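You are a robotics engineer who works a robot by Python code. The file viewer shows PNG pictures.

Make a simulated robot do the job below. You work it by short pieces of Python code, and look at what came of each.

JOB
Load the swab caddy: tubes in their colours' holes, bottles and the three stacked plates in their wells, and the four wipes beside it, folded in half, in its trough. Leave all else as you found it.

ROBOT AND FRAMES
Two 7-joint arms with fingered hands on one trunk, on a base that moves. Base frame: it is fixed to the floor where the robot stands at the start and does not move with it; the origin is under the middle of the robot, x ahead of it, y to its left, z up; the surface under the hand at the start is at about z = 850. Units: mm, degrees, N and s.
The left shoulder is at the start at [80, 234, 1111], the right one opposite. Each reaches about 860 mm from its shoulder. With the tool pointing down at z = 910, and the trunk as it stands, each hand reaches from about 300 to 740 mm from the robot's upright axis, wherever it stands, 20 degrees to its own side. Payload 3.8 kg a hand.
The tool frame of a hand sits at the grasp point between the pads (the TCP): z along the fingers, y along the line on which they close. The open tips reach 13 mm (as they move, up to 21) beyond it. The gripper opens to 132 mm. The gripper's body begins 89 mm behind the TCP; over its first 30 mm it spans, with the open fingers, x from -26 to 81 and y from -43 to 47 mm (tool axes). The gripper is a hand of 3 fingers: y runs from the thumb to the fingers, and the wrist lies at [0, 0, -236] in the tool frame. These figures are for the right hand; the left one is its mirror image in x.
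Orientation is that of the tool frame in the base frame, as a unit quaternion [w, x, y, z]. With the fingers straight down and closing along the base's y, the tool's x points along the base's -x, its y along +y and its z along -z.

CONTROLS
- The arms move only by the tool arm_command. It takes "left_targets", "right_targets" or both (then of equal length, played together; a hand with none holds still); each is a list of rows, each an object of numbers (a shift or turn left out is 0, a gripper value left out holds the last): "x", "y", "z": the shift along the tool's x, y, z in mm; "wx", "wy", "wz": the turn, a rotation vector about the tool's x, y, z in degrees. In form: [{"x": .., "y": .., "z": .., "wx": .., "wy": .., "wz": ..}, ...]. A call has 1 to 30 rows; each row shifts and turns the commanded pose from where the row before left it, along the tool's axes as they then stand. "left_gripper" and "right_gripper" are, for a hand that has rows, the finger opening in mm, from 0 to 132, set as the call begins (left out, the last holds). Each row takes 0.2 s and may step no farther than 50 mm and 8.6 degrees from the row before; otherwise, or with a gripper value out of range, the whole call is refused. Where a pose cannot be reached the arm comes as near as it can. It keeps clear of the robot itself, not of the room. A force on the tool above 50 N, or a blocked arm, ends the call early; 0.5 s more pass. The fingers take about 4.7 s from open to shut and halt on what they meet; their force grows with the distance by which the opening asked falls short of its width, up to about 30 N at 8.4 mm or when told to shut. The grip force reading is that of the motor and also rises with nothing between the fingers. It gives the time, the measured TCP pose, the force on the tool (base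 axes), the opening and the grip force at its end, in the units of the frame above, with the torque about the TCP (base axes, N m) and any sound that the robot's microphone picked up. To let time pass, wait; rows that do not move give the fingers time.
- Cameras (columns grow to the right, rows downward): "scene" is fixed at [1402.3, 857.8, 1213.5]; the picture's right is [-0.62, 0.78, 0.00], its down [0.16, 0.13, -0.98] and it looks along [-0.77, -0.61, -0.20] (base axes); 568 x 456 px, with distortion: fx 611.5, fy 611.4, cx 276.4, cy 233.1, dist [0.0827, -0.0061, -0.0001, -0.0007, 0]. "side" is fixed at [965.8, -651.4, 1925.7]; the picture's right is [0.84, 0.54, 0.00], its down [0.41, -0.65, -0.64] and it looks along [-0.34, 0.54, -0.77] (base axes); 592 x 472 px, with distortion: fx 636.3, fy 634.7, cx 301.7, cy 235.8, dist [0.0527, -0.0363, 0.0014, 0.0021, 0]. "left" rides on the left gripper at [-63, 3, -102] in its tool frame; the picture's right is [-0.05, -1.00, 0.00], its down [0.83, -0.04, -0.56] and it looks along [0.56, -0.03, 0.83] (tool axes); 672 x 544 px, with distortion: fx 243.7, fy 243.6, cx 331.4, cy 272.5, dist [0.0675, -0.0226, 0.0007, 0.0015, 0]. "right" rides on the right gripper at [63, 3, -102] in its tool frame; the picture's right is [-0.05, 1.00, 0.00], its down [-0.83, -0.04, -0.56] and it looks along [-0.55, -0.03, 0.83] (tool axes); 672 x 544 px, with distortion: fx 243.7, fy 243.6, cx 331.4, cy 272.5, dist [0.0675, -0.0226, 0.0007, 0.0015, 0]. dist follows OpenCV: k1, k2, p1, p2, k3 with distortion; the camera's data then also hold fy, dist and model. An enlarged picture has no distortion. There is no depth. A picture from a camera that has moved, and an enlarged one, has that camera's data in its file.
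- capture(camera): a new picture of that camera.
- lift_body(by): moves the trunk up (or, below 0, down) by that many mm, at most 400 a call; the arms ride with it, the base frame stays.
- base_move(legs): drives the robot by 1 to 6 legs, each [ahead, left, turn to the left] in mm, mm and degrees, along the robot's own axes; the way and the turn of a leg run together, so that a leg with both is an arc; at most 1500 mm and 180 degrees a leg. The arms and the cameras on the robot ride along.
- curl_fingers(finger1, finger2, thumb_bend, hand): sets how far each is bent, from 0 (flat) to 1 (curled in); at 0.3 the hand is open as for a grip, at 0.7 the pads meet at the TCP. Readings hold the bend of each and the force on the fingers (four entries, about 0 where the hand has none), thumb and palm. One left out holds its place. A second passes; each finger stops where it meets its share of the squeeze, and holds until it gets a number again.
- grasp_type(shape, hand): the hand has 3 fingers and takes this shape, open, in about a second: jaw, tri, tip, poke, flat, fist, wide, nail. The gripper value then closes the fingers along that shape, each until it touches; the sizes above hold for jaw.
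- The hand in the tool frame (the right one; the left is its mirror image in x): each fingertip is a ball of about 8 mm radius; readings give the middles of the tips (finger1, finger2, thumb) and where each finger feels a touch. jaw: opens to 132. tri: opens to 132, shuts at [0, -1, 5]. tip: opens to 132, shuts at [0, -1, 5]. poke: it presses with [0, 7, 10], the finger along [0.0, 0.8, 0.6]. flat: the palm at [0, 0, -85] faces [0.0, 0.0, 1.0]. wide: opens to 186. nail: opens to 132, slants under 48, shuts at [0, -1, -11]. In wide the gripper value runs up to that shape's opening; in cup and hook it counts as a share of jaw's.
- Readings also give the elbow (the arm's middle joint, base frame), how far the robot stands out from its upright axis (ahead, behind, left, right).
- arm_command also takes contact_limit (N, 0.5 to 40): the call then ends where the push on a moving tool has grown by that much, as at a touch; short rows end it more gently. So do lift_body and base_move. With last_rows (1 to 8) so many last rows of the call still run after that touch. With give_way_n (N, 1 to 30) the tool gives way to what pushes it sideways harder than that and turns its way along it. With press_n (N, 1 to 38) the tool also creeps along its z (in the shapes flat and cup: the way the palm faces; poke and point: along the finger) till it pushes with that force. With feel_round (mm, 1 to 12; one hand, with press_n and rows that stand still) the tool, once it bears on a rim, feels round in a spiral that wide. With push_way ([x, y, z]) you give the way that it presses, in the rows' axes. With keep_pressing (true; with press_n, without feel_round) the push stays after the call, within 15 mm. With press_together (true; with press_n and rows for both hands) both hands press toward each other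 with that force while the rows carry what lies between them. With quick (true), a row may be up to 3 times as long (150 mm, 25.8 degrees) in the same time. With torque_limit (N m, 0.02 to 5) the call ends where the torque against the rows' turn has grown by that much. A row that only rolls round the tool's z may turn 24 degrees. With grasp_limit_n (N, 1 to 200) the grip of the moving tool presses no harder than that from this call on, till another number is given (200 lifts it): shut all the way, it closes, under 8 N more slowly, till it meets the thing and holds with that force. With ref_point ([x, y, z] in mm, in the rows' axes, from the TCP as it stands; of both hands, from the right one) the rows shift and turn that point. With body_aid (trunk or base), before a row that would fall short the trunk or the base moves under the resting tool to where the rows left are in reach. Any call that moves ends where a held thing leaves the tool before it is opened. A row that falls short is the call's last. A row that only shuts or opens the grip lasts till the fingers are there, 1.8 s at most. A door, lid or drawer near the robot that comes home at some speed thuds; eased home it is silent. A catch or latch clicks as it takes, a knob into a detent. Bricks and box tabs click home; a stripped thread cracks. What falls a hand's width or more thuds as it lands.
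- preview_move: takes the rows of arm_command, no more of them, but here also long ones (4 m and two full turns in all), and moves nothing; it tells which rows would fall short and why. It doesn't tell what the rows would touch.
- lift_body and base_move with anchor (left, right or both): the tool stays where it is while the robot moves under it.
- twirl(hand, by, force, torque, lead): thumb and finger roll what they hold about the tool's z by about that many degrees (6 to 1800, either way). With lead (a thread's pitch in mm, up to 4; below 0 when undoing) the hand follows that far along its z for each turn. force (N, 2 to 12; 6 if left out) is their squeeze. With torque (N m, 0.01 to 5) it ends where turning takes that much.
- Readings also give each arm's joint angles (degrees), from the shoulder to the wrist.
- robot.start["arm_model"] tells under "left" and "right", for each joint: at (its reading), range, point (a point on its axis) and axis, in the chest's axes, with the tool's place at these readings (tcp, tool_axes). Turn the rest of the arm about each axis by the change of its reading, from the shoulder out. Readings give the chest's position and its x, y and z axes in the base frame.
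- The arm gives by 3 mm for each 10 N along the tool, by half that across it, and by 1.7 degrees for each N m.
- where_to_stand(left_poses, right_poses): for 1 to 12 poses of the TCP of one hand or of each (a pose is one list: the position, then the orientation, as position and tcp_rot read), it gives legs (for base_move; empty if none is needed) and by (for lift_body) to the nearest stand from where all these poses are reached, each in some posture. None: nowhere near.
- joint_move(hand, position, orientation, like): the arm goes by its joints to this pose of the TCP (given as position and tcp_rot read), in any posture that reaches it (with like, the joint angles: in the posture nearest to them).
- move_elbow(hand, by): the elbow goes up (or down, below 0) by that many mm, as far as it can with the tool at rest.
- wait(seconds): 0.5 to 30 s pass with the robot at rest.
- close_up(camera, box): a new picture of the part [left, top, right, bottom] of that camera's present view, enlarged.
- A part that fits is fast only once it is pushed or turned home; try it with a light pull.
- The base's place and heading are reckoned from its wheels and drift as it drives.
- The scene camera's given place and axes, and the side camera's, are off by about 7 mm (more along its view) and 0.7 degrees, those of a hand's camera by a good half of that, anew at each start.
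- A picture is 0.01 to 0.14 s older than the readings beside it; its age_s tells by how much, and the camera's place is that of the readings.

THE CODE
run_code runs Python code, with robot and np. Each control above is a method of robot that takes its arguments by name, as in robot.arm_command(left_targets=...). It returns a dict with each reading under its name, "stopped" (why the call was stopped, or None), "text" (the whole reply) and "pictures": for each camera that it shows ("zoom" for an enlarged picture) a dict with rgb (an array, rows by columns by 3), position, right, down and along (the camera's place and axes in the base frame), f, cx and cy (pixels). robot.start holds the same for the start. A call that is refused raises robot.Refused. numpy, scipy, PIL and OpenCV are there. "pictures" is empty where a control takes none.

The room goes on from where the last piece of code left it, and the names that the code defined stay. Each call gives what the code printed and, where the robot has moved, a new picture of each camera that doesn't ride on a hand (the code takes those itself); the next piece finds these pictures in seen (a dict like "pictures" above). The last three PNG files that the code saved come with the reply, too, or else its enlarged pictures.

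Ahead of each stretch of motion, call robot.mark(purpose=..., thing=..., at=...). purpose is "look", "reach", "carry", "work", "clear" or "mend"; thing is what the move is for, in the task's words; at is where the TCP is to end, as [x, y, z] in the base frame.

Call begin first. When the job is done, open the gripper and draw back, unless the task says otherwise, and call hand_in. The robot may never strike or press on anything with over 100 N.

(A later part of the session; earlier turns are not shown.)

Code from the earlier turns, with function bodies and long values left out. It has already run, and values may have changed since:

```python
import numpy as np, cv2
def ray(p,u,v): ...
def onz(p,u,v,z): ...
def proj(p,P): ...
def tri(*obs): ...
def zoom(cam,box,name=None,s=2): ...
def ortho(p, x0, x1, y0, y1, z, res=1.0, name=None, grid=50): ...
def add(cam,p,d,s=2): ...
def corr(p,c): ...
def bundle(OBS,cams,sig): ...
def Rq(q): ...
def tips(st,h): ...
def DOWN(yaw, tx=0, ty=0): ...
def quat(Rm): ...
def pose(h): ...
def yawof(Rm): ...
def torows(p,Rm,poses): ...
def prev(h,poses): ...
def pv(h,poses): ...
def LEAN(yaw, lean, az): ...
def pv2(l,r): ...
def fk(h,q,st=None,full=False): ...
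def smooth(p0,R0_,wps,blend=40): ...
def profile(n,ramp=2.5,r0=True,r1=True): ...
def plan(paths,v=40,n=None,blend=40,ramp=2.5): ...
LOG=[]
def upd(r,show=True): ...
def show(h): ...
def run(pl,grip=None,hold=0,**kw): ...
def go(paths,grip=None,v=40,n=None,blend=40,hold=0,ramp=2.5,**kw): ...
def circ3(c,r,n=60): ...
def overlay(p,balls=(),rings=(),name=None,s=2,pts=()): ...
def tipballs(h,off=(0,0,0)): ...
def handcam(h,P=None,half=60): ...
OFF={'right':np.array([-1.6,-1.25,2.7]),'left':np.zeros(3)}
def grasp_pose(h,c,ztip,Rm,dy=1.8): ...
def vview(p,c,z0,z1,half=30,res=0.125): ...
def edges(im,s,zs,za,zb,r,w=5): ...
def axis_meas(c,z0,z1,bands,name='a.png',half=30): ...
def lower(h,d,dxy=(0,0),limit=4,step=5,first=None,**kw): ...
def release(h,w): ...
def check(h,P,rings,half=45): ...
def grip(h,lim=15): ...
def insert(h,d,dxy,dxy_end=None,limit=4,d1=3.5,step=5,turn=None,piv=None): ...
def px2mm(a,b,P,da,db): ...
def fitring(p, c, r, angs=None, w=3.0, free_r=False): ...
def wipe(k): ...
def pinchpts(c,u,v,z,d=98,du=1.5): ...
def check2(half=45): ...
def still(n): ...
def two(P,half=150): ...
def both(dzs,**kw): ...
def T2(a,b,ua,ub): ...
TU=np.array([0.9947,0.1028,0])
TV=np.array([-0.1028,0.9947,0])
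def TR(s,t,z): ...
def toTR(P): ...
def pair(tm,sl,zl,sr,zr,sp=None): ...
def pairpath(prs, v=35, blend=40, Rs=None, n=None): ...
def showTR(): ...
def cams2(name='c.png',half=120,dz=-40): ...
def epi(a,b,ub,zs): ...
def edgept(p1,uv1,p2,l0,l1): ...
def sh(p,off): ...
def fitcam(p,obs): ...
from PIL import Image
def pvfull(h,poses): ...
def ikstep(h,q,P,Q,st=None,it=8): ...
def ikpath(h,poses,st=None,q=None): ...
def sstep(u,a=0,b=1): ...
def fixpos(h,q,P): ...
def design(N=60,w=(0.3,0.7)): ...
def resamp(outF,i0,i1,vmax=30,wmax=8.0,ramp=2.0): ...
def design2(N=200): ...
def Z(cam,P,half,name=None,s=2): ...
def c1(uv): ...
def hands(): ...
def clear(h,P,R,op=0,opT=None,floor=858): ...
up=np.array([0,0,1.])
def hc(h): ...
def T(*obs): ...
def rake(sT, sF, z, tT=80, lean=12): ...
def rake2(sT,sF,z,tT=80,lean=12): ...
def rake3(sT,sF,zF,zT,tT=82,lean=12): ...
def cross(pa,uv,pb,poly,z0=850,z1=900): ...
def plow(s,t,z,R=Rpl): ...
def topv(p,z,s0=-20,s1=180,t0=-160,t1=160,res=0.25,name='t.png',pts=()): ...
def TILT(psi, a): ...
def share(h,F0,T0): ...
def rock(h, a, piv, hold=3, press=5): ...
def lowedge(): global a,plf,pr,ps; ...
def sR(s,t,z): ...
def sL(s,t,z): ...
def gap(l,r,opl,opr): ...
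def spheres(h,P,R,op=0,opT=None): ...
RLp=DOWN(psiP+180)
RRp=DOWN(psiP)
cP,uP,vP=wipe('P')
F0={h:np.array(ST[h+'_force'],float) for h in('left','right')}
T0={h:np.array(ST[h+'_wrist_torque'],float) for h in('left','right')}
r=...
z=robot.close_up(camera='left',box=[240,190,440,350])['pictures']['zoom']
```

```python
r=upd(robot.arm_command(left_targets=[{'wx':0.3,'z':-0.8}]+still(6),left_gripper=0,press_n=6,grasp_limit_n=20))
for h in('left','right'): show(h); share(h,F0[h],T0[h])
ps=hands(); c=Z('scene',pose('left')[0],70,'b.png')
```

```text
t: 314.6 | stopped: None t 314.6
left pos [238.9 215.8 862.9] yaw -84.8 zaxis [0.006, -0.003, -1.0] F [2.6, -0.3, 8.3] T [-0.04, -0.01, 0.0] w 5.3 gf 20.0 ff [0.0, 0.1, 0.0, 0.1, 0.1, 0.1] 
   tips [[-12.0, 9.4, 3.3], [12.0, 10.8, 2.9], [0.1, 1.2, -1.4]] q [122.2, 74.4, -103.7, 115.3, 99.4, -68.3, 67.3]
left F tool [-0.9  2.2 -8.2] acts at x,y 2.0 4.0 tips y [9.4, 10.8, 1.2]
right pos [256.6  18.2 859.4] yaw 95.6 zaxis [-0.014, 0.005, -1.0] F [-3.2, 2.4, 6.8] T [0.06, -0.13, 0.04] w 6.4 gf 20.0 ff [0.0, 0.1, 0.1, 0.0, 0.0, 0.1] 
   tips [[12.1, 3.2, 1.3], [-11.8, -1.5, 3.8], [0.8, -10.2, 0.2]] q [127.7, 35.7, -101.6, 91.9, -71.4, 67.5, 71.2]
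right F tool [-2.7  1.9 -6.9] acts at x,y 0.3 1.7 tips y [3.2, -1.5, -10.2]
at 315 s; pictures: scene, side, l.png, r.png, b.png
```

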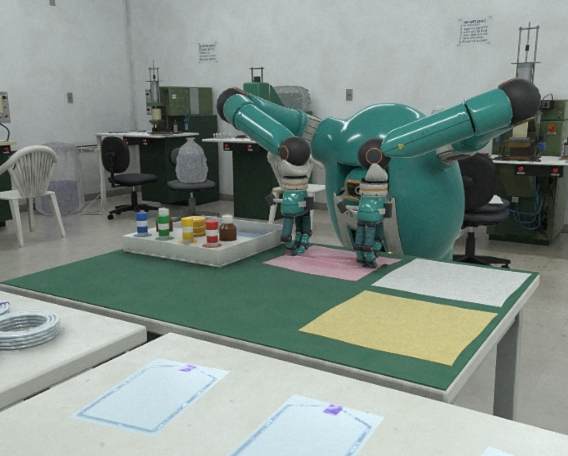

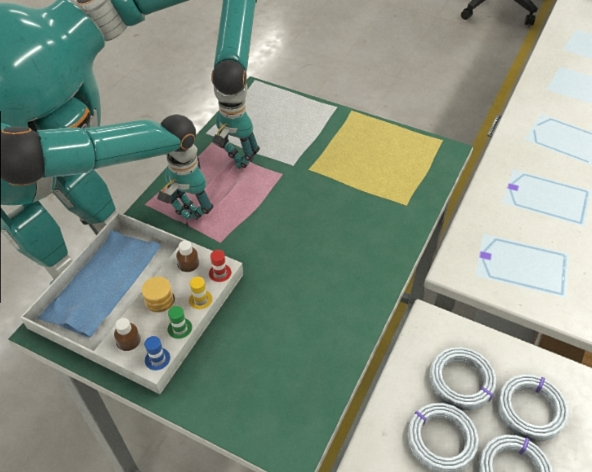

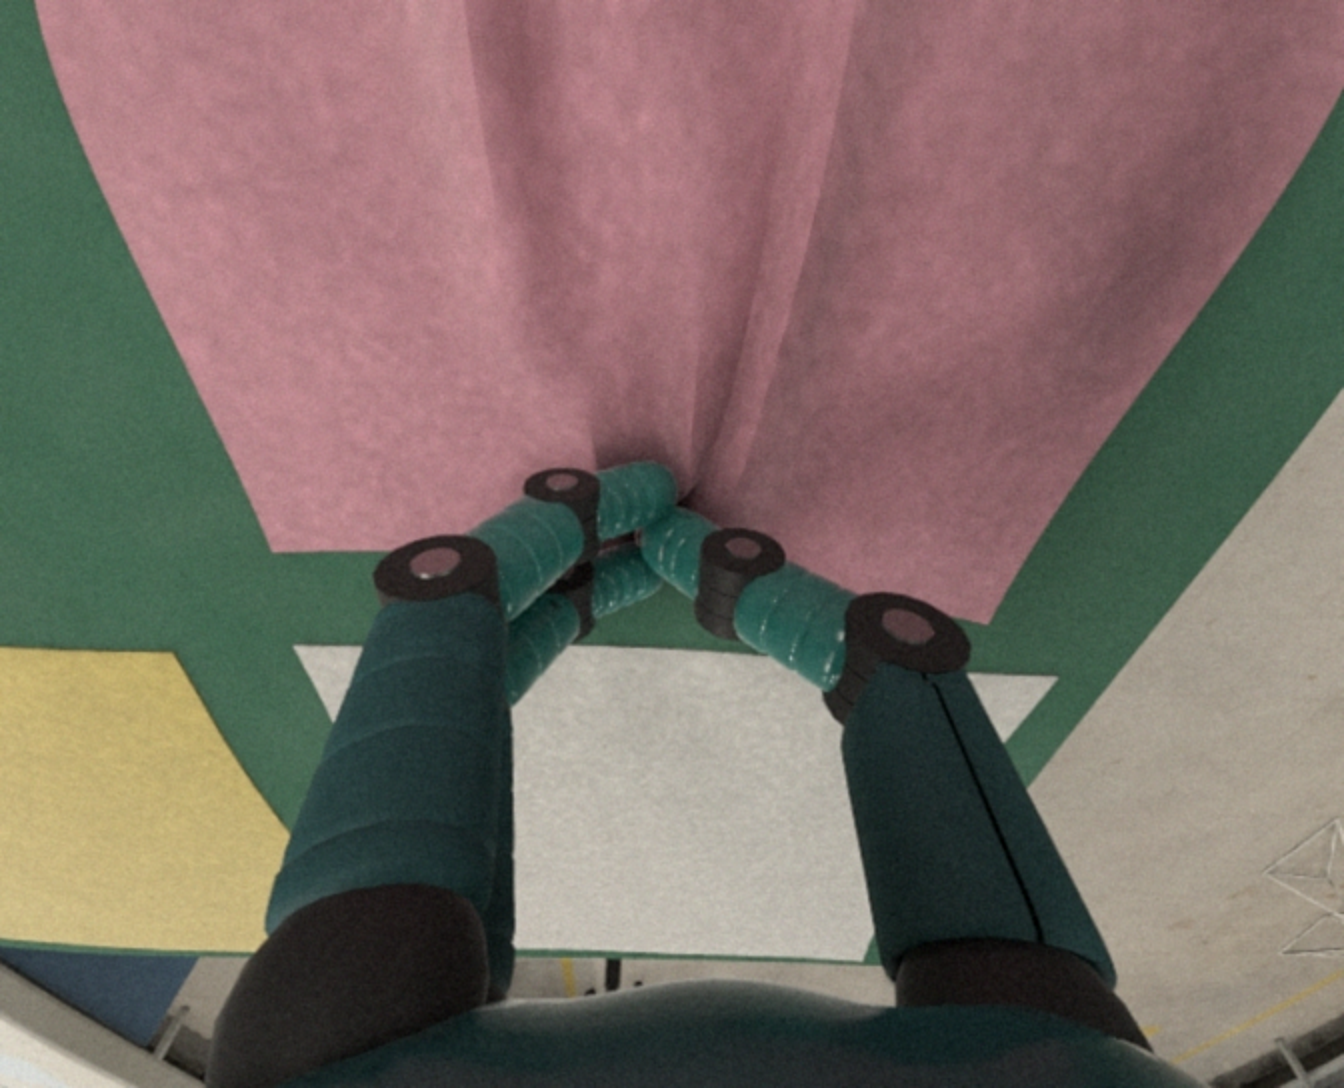

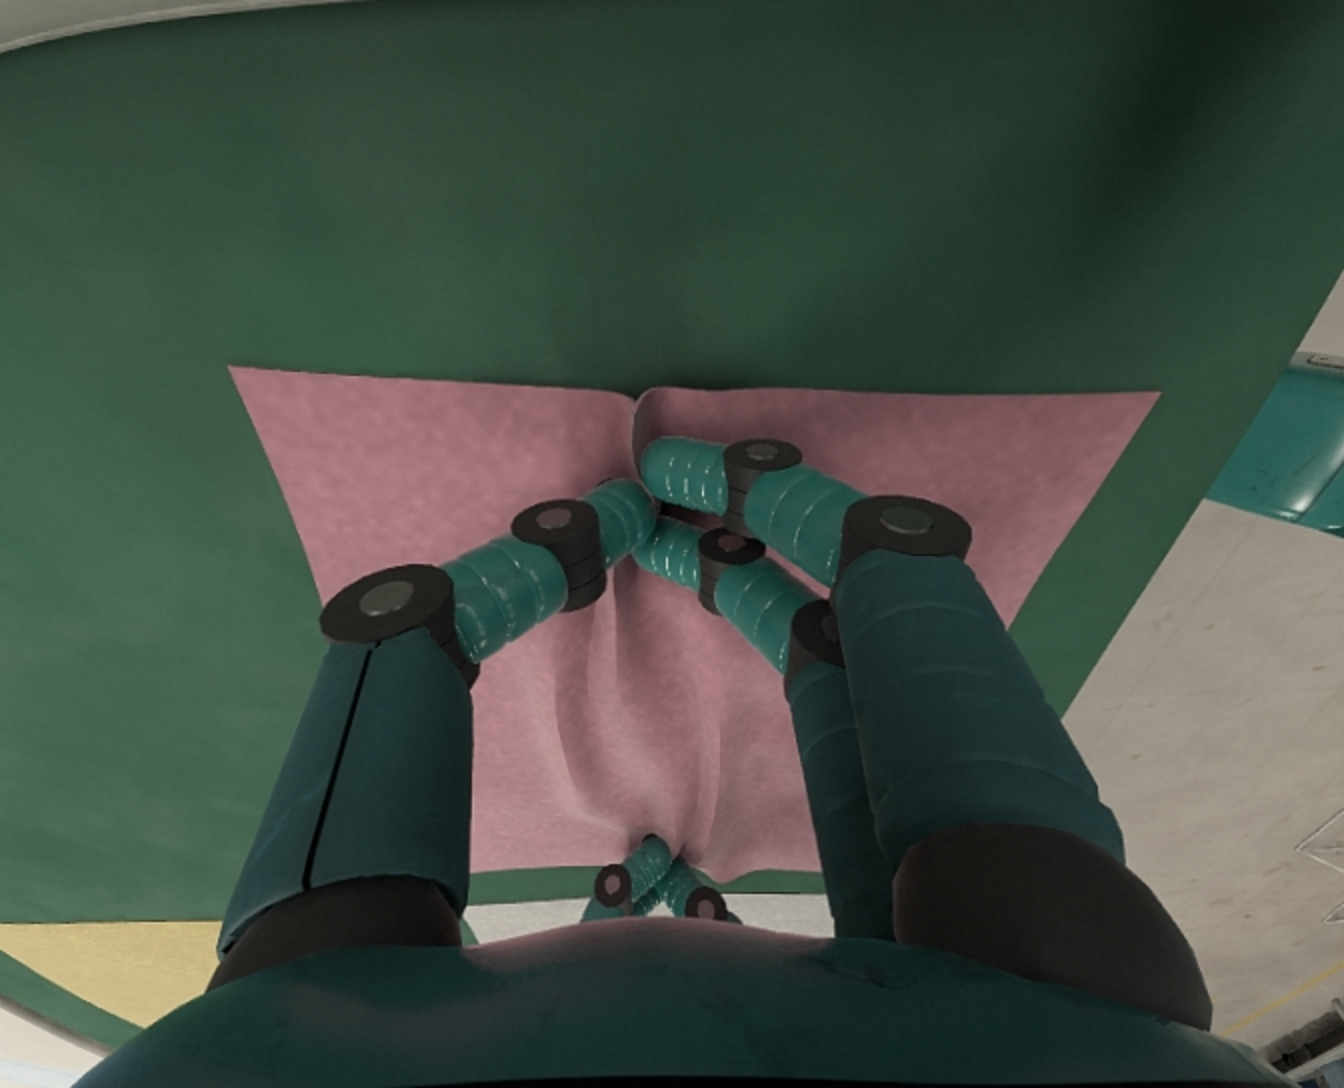

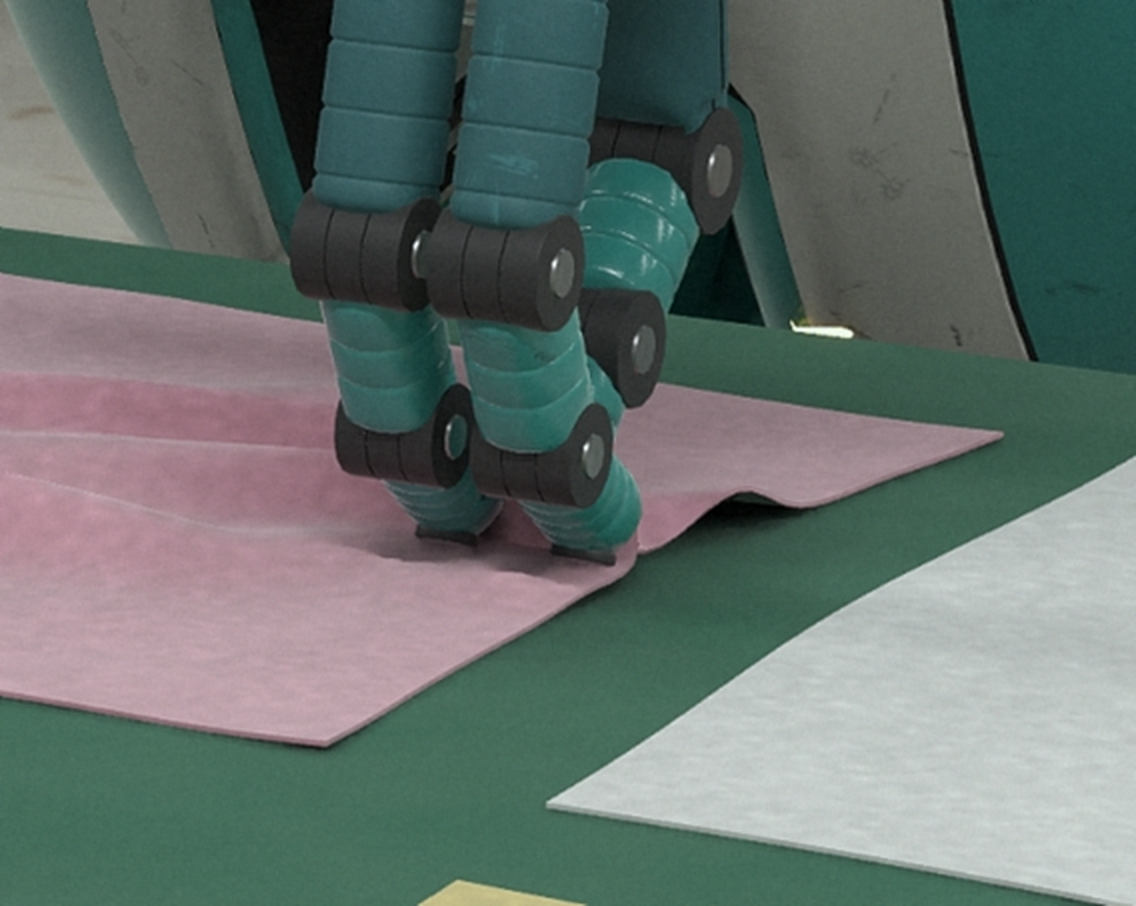

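```python
pL,pR=pose('left')[0]+OFF['left'],pose('right')[0]+OFF['right']; print(np.linalg.norm((pL-pR)[:2]))
m=(pL+pR)/2; SP=188.
def pw(m,z,v=vP,sp=None):
    sp=sp or SP
    return {'left':np.array([*(m+v*sp/2)[:2],z])-OFF['left'],'right':np.array([*(m-v*sp/2)[:2],z])-OFF['right']}
RS={'left':RLp,'right':RRp}
prs=[pw(m,880,sp=190),pw(m,1005)]
pl=pairpath(prs,v=14,blend=10,Rs=[RS]*2); print(len(pl['left']),pv2(pl['left'],pl['right']))
robot.mark(purpose='carry',thing='pink wipe',at=[float(x) for x in prs[-1]['left']])
r=run(pl)
ps=hands(); two(m+up(0)*0+np.array([0,0,90]),190)
```

```text
194.2766069293985
13 every row is in reach
t: 317.6 | stopped: None t 317.6
left pos [ 238.2  212.9 1003.4] yaw -84.6 zaxis [-0.003, 0.003, -1.0] F [0.5, 0.3, -0.1] T [-0.05, 0.07, 0.01] w 1.6 gf 19.8 ff [0.0, 0.0, 0.0, 0.1, 0.0, 0.1] 
   tips [[-12.0, 7.7, 4.1], [12.4, 10.2, 2.8], [0.6, 2.9, -0.5]] q [135.4, 77.5, -96.1, 110.5, 113.8, -85.8, 62.9]
right pos [258.3  20.6 999.5] yaw 95.1 zaxis [0.004, -0.004, -1.0] F [-0.9, 0.1, -0.3] T [0.0, -0.16, 0.0] w 3.0 gf 20.2 ff [0.0, 0.0, 0.1, 0.0, 0.1, 0.0] 
   tips [[12.3, 2.8, 1.4], [-11.8, -1.5, 3.8], [0.4, -9.1, 1.8]] q [138.6, 39.6, -94.0, 87.9, -61.9, 81.8, 68.1]
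Traceback (most recent call last):
  File "code141", line 12, in <module>
    ps=hands(); two(m+up(0)*0+np.array([0,0,90]),190)
                      ~~^^^
TypeError: 'numpy.ndarray' object is not callable
at 318 s; pictures: scene, side, l.png, r.png
```

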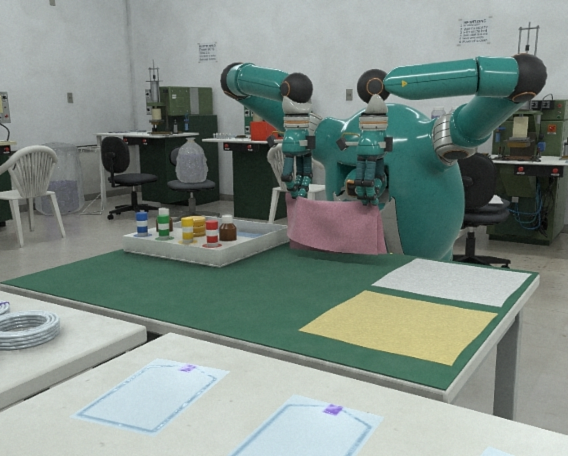

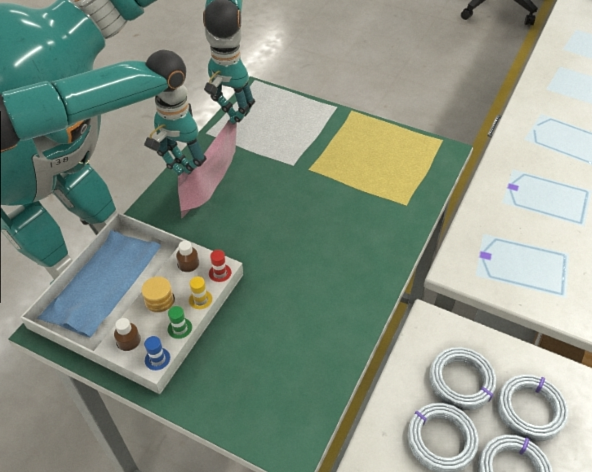

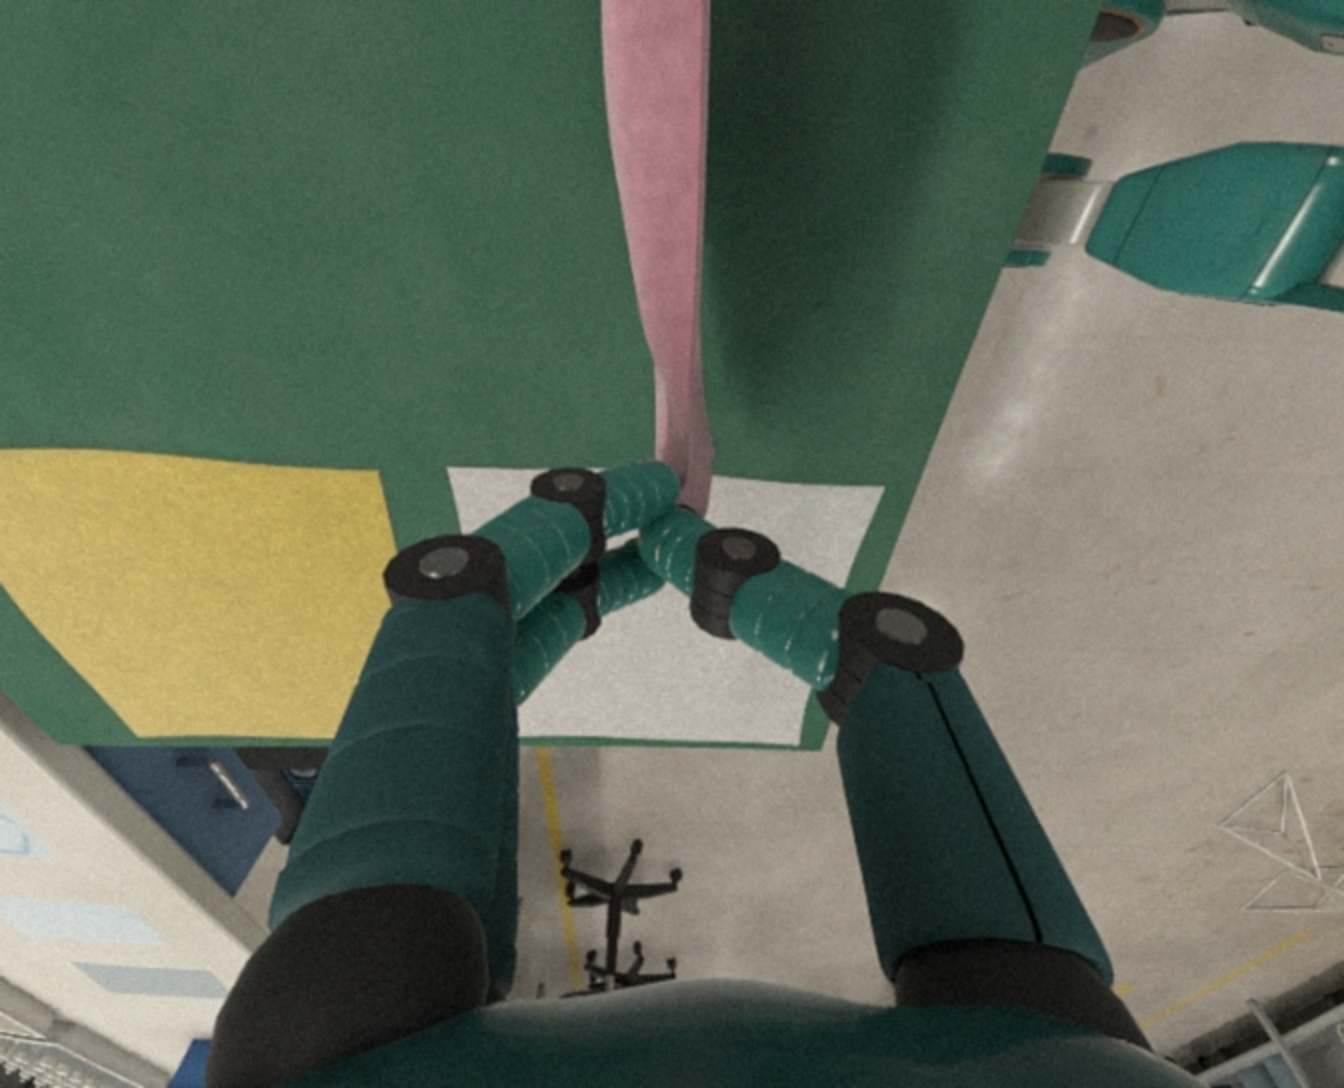

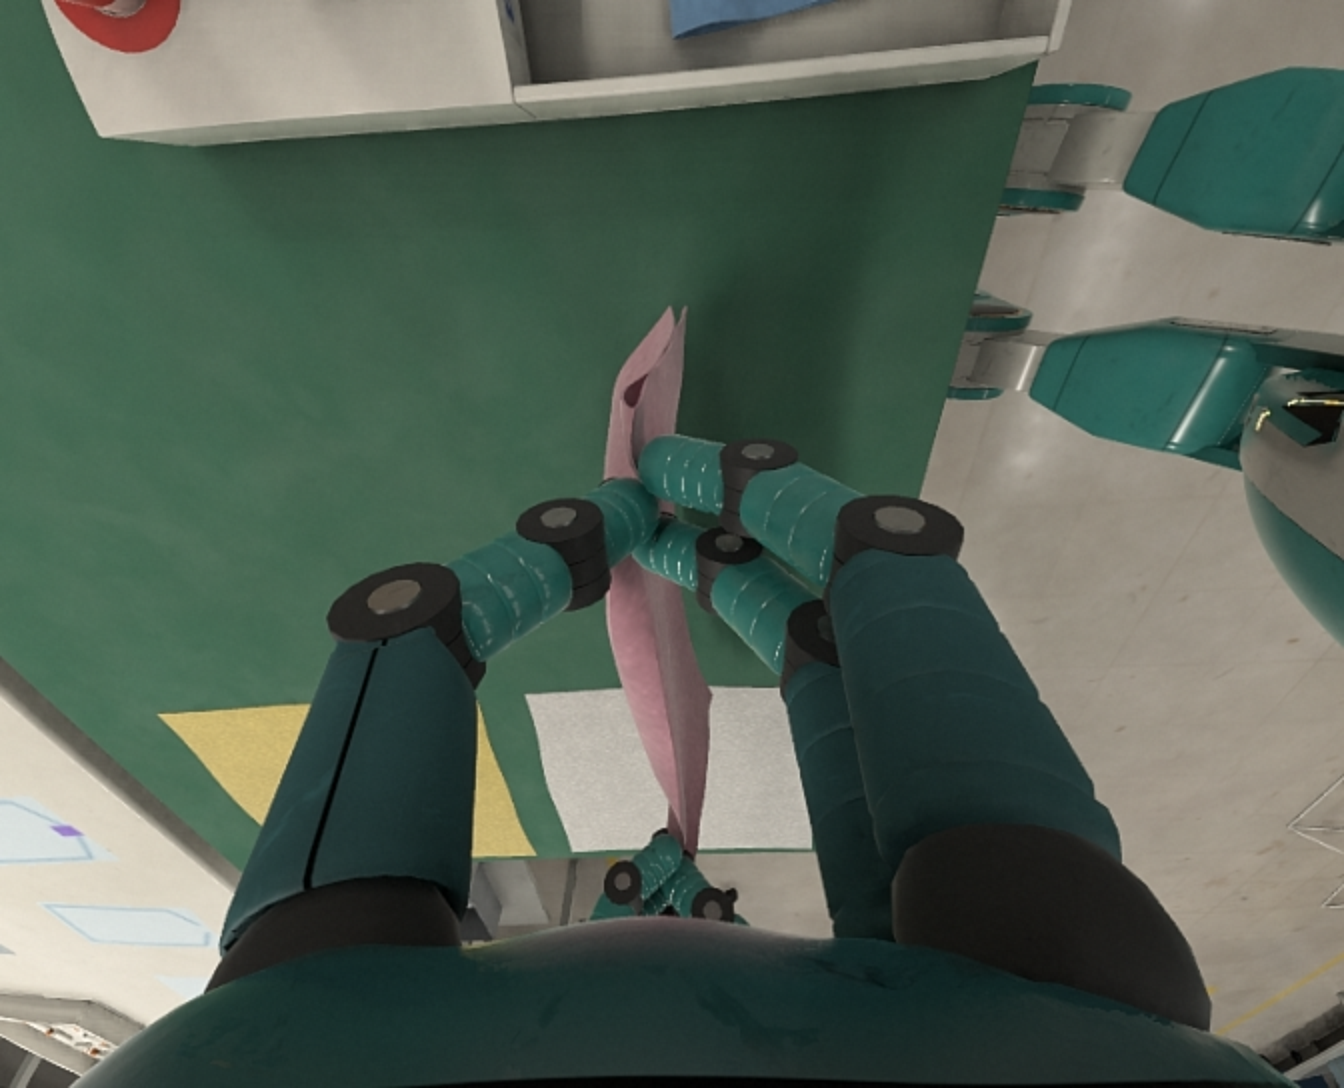

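```python
a=Z('side',np.array([m[0],m[1],940]),150,'a.png'); b=Z('scene',np.array([m[0],m[1],940]),150,'b.png')
```

```text
at 318 s; pictures: a.png, b.png
```

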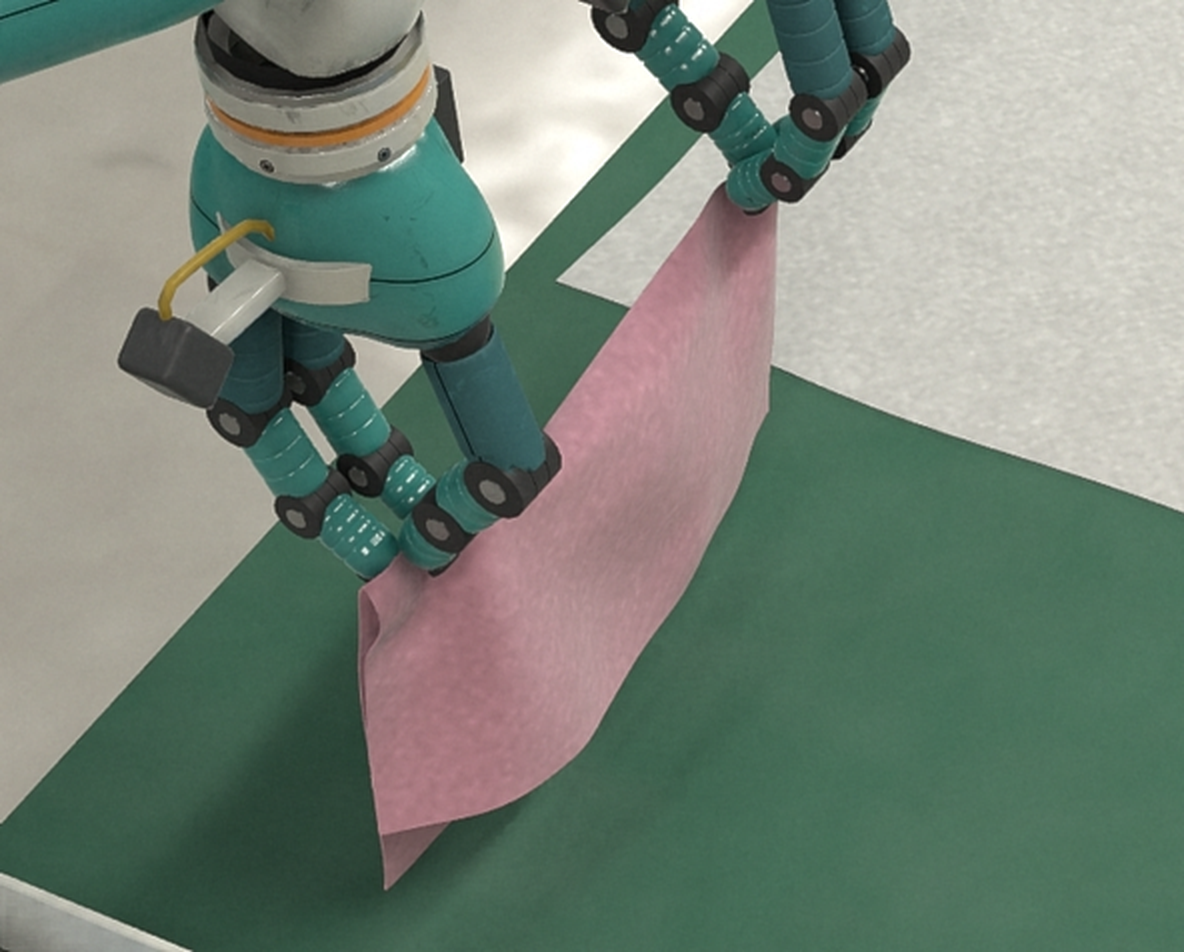

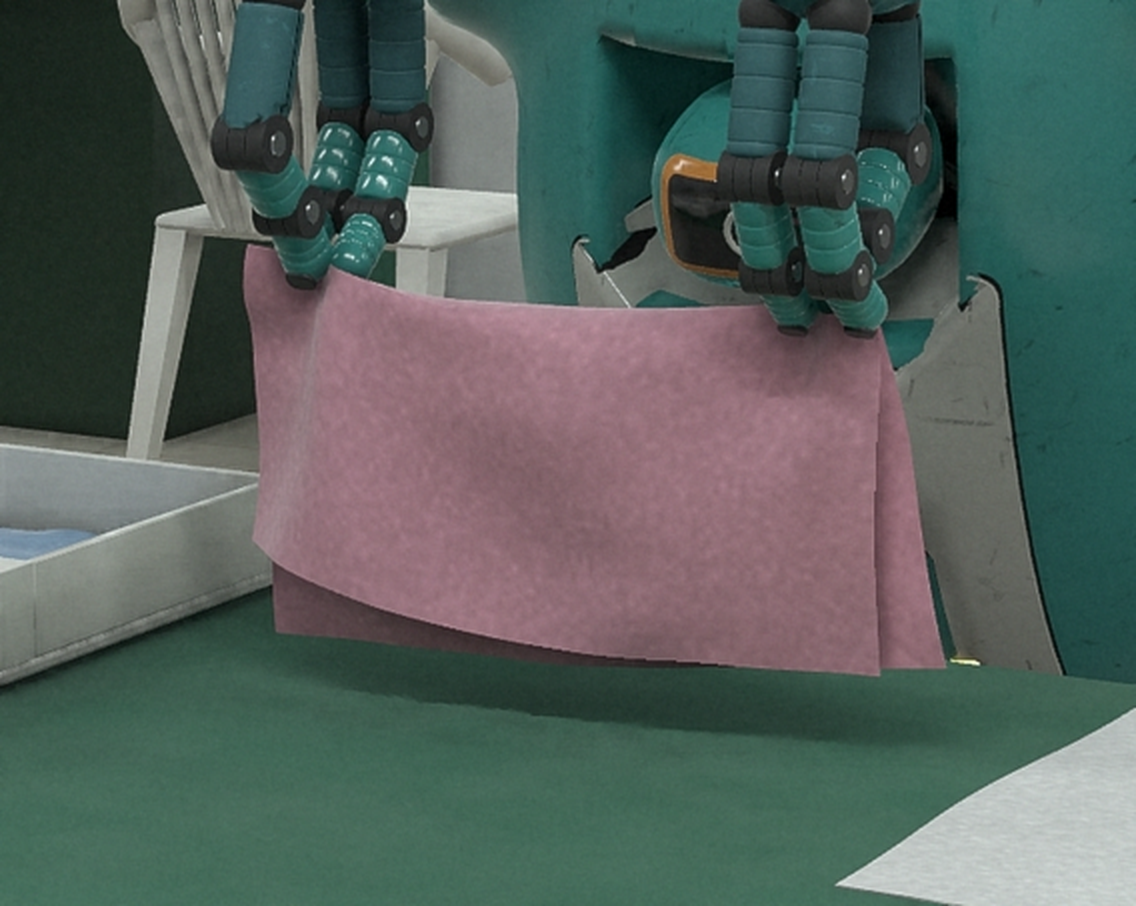

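```python
def uvz(P): return np.round([ (P-m)[:2]@uP[:2],(P-m)[:2]@vP[:2],P[2]],1)
for nm,ua,ub in (('farR',(382,835),(253,541)),('nearR',(387,889),(275,632)),('farL',(769,410),(880,676)),('foldR',(361,588),(246,246)),('thumbR',(437,570),(303,284)),('f1L',(757,210),(792,331))):
    q=T2(a,b,ua,ub); q=q[0] if isinstance(q,tuple) else q
    print(nm,q,uvz(q))
print(uvz(pose('left')[0]+OFF['left']),uvz(pose('right')[0]+OFF['right']))
print(TU,TV)
```

```text
[255.6 -10.5 896.6] [0.3, 0.3]
farR [255.6 -10.5 896.6] [  -2.1 -125.4  896.6]
[248.2  -6.5 863.4] [0.5, 0.5]
nearR [248.2  -6.5 863.4] [  -9.1 -120.7  863.4]
[228.9 221.  877.2] [0.0, 0.0]
farL [228.9 221.  877.2] [ -7.  107.6 877.2]
[ 263.9   -6.2 1001.6] [0.5, 0.5]
foldR [ 263.9   -6.2 1001.6] [   6.5 -121.8 1001.6]
[268.1  20.1 990.7] [0.6, 0.6]
thumbR [268.1  20.1 990.7] [ 13.2 -96.  990.7]
[251.5 198.8 989.8] [0.4, 0.4]
f1L [251.5 198.8 989.8] [ 13.3  83.4 989.8]
[   0.    94.3 1002.4] [   0.9  -94.9 1002. ]
[1.  0.1 0. ] [-0.1  1.   0. ]
at 318 s; pictures: none, as the robot has not moved
```

```python
print(toTR(m))
RLt,RRt=DOWN(275.8),DOWN(95.8); RS={'left':RLt,'right':RRt}
prs=[pair(322,122,1046,122,1046),pair(0,146,1046,146,1046),pair(0,146,1034,146,1034)]
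pl=pairpath(prs,v=28,blend=[25,10],Rs=[RS]*3); print(len(pl['left']),pv2(pl['left'],pl['right']))
# the laying, previewed ahead
lay=[pair(0,150,1000,150,1000),pair(0,35,890,35,890)]
print(robot.preview_move(left_targets=torows(*pose('left'),[(q['left'],RLt) for q in prs+lay]),right_targets=torows(*pose('right'),[(q['right'],RRt) for q in prs+lay]))['text'][:600])
print([(j['range']) for j in robot.start['arm_model']['left']['joints']] if 'joints' in robot.start['arm_model']['left'] else robot.start['arm_model']['left'])
```

```text
[120.  335.5 861.9]
16 every row is in reach
every row is in reach
left fingertips at the last pose, as now bent (base frame): [[196.0, -141.0, 886.0], [196.0, -117.0, 888.0], [189.0, -130.0, 891.0]]
right fingertips at the last pose, as now bent (base frame): [[206.0, -333.0, 886.0], [207.0, -309.0, 884.0], [216.0, -320.0, 887.0]]
{'at': [118.02, 70.83, -50.39, 111.92, -62.49, 113.11, -12.99], 'range': [[-66.0, 170.0], [-23.0, 147.0], [-147.0, 147.0], [2.0, 144.0], [-164.0, 164.0], [-115.0, 115.0], [-172.0, 172.0]], 'point': [[20.0, 173.9, 0.0], [38.0, 234.0, 28.6], [88.6, 300.5, 77.4], [214.1, 435.2, 211.3], [234.5, 361.2, 274.9], [241.6, 179.9, 364.7], [263.9, 180.0, 314.4]], 'axis': [[0.0, -0.9553, -0.2955], [-0.4698, -0.2609, 0.8434], [-0.5233, -0.6871, -0.504], [0.8152, -0.2313, -0.531], [-0.0349, 0.8955, -0.4437], [0.8893, 0.2304, 0.395], [-0.4056, -0.0013, 0.914]], 'slides': [False, False, False, False, False, False, False], 'tcp': [337.4, 180.2, 148.7], 'tool_axes': [[-0.914, -0.0058, -0.4056], [-0.0058, 1.0, -0.0012], [0.4056, 0.0013, -0.914]]}
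at 318 s; pictures: scene, side
```

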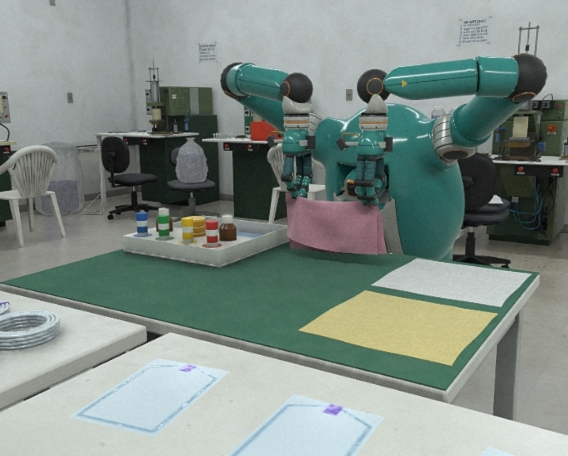

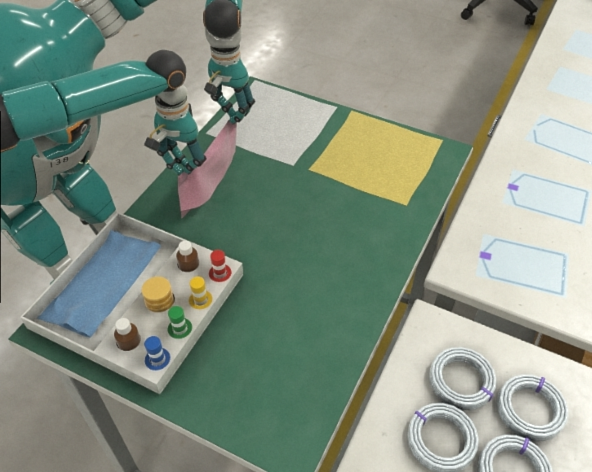

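```python
prs=[pair(322,122,1048,122,1048,sp=184),pair(0,146,1048,146,1048,sp=184),pair(0,146,1036,146,1036,sp=187)]
pl=pairpath(prs,v=22,blend=[25,10],Rs=[RS]*3); print(len(pl['left']),pv2(pl['left'],pl['right']))
robot.mark(purpose='carry',thing='pink wipe',at=[float(x) for x in prs[-1]['left']])
r=run(pl); showTR(); lowedge()
```

```text
20 every row is in reach
t: 322.6 | stopped: None t 322.6
left pos [ 297.9 -118.6 1036.5] yaw -84.3 zaxis [-0.003, -0.0, -1.0] F [0.5, 0.2, -0.1] T [-0.03, 0.09, 0.01] w 1.6 gf 20.0 ff [0.1, 0.0, 0.0, 0.0, 0.0, 0.0] 
   tips [[-12.0, 7.7, 4.1], [13.0, 9.2, 3.3], [0.6, 2.9, -0.5]] q [140.3, 17.0, -91.3, 50.9, 120.6, -92.1, 67.5]
right pos [ 318.9 -308.8 1033.3] yaw 95.6 zaxis [-0.01, -0.005, -1.0] F [-1.0, -0.1, -0.3] T [0.03, -0.17, 0.01] w 3.0 gf 19.6 ff [0.1, 0.0, 0.0, 0.0, 0.0, 0.0] 
   tips [[12.3, 2.8, 1.4], [-11.8, -1.5, 3.8], [0.4, -9.1, 1.8]] q [133.7, 78.4, -97.7, 86.5, -67.2, 93.2, 28.7]
left s,t,z [ 146.2   94.  1035.5]
right s,t,z [ 146.5  -93.3 1035.8]
at 323 s; pictures: scene, side, a.png, l.png, r.png
```

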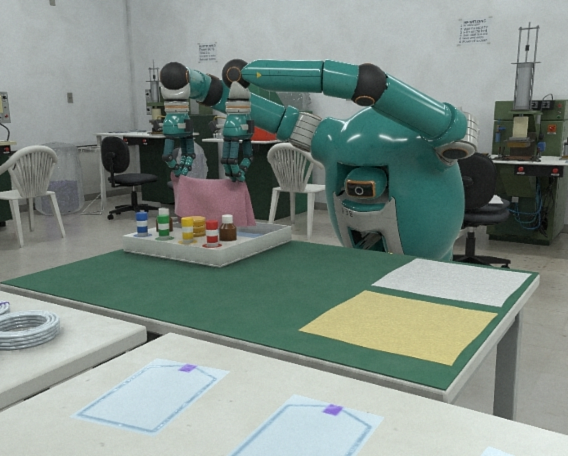

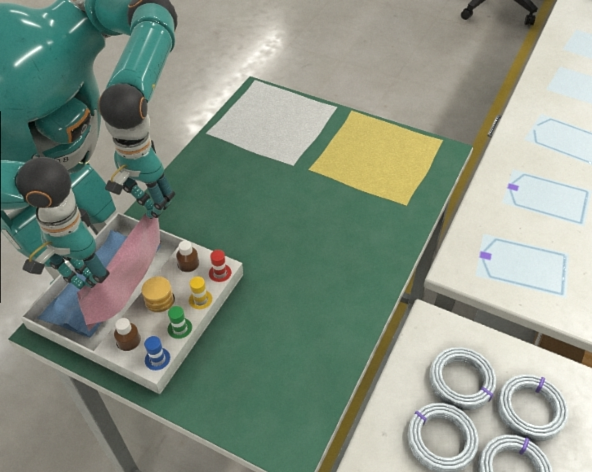

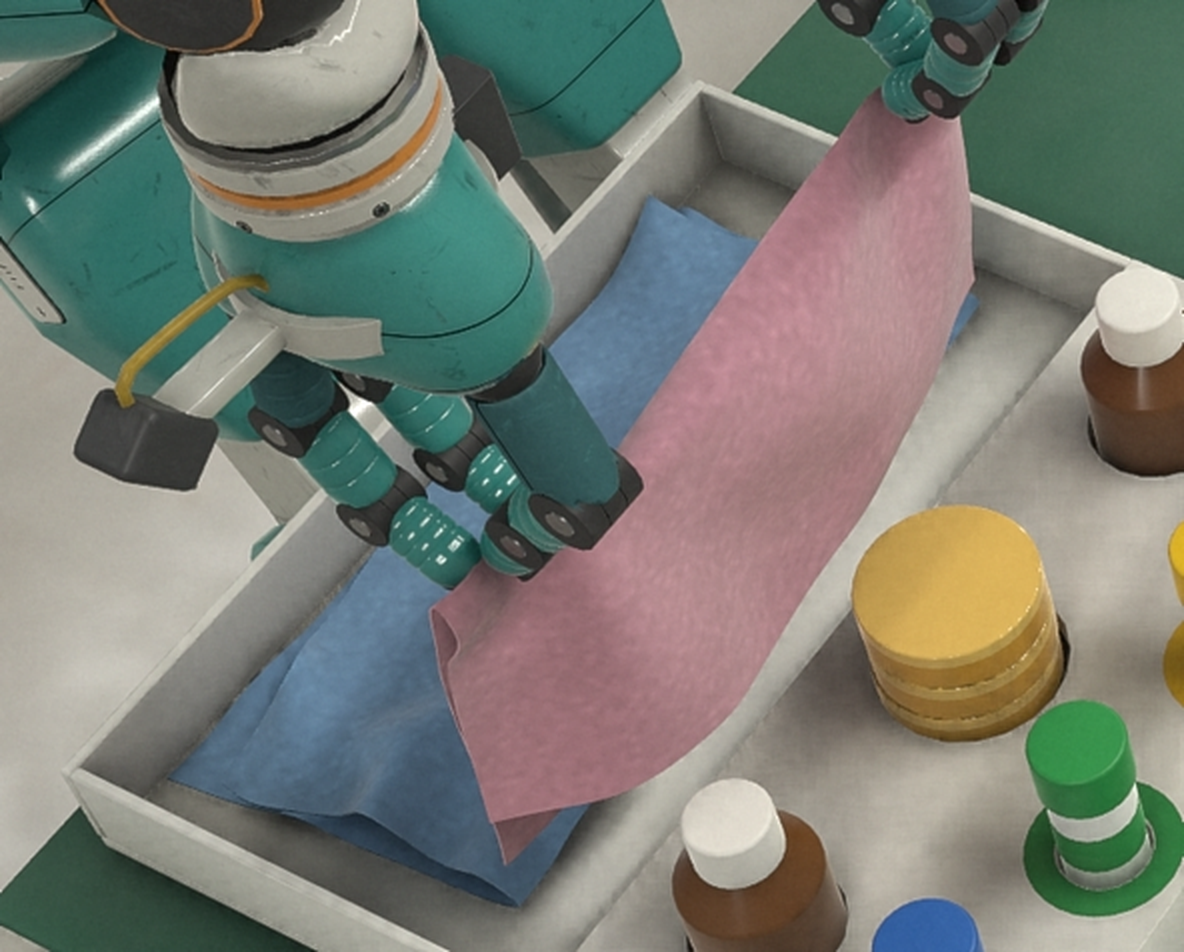

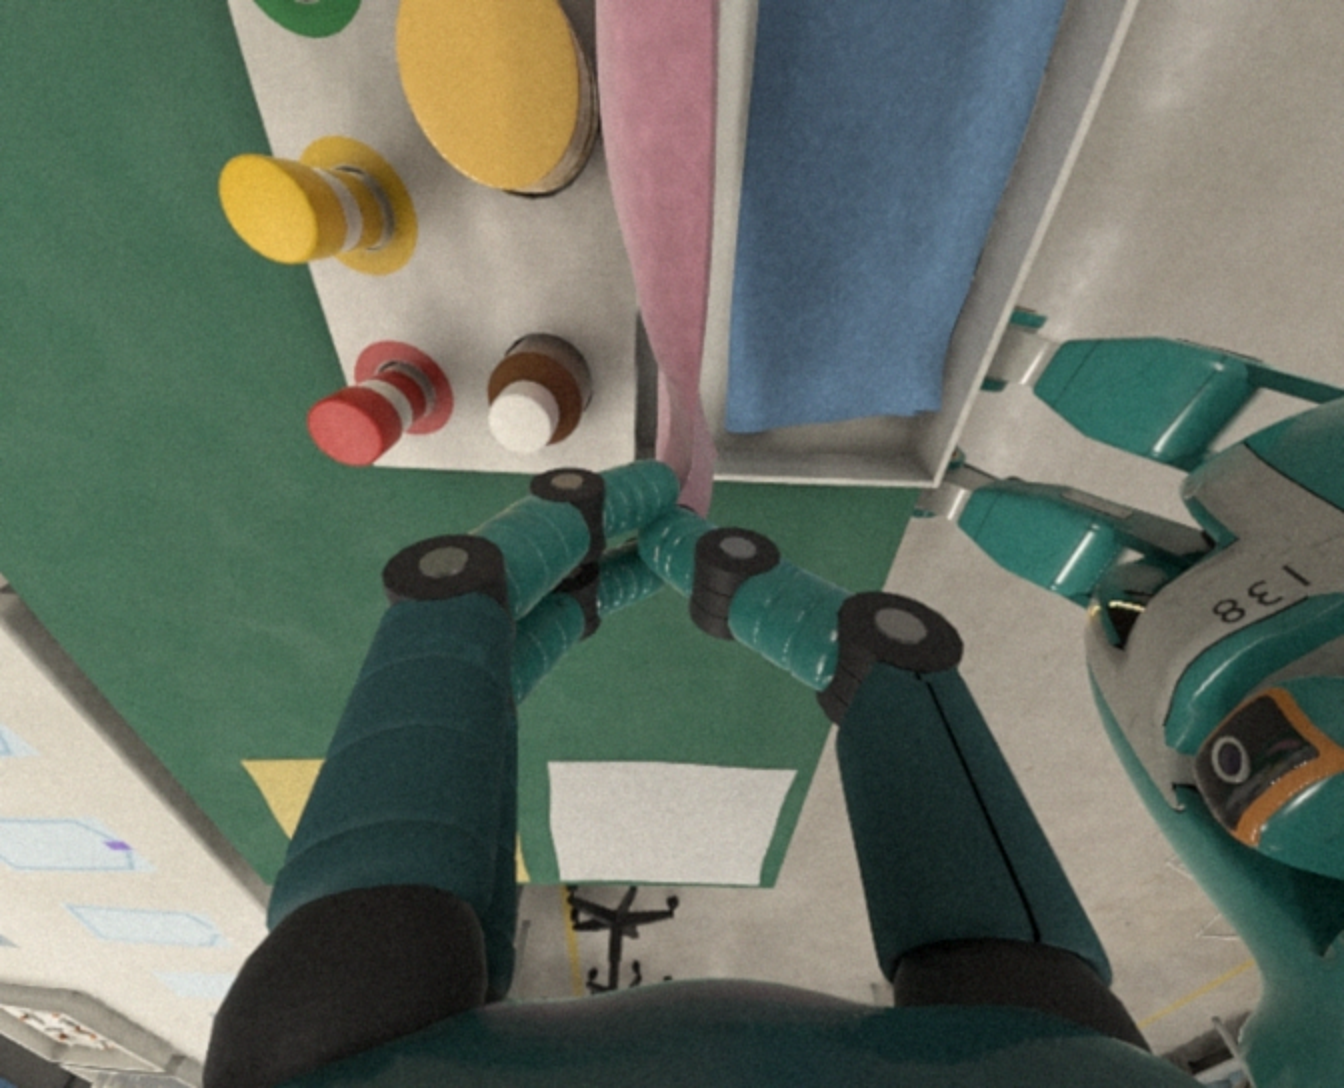

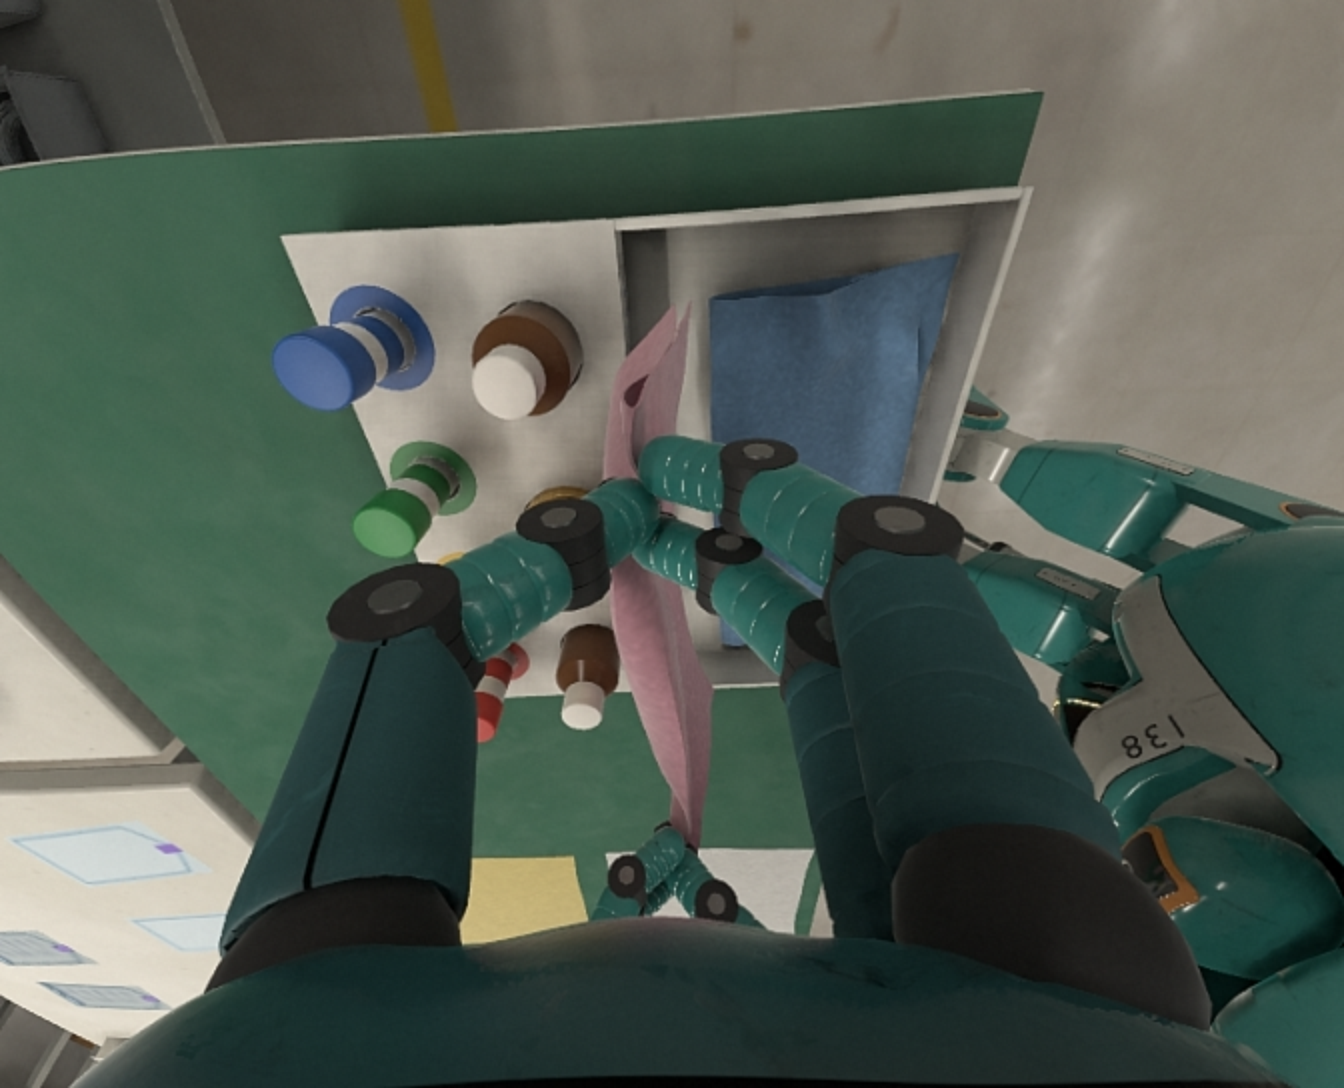

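```python
SP=188.
prs=[pair(0,146,1018,146,1020),pair(0,156,998,156,1003),pair(0,134,984,133,990),pair(0,88,942,82,944)]
pl=pairpath(prs,v=11,blend=[8,4,10],Rs=[RS]*4); print(len(pl['left']),pv2(pl['left'],pl['right']))
for h in pl: print(h,{k:min(clear(h,P,R,10)[k] for P,R in pl[h]) for k in('near','side','deck','items','floor')})
robot.mark(purpose='carry',thing='pink wipe',at=[float(x) for x in prs[-1]['left']])
r=run(pl); showTR(); lowedge()
```

```text
15 every row is in reach
left {'near': 75, 'side': 51, 'deck': 67, 'items': 41, 'floor': 70}
right {'near': 73, 'side': 52, 'deck': 72, 'items': 45, 'floor': 72}
t: 325.9 | stopped: None t 325.9
left pos [ 239.7 -124.8  942.4] yaw -83.8 zaxis [-0.003, -0.0, -1.0] F [0.5, 0.2, -0.1] T [-0.02, 0.08, 0.02] w 1.6 gf 20.0 ff [0.1, 0.0, 0.0, 0.0, 0.0, 0.0] 
   tips [[-12.0, 7.7, 4.1], [12.5, 9.9, 2.3], [0.6, 2.9, -0.5]] q [136.0, 20.7, -94.5, 75.0, 116.7, -77.7, 83.6]
right pos [ 254.4 -315.8  940.6] yaw 96.2 zaxis [0.004, 0.01, -1.0] F [-0.9, 0.1, 0.1] T [-0.01, -0.15, 0.01] w 3.0 gf 20.1 ff [0.1, 0.0, 0.0, 0.1, 0.0, 0.0] 
   tips [[12.3, 2.8, 1.4], [-11.8, -1.5, 3.8], [0.4, -9.1, 1.8]] q [126.6, 89.5, -100.5, 109.1, -73.2, 80.0, 36.4]
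left s,t,z [ 87.7  93.8 941.4]
right s,t,z [ 81.6 -93.6 943.1]
at 327 s; pictures: scene, side, a.png, l.png, r.png
```

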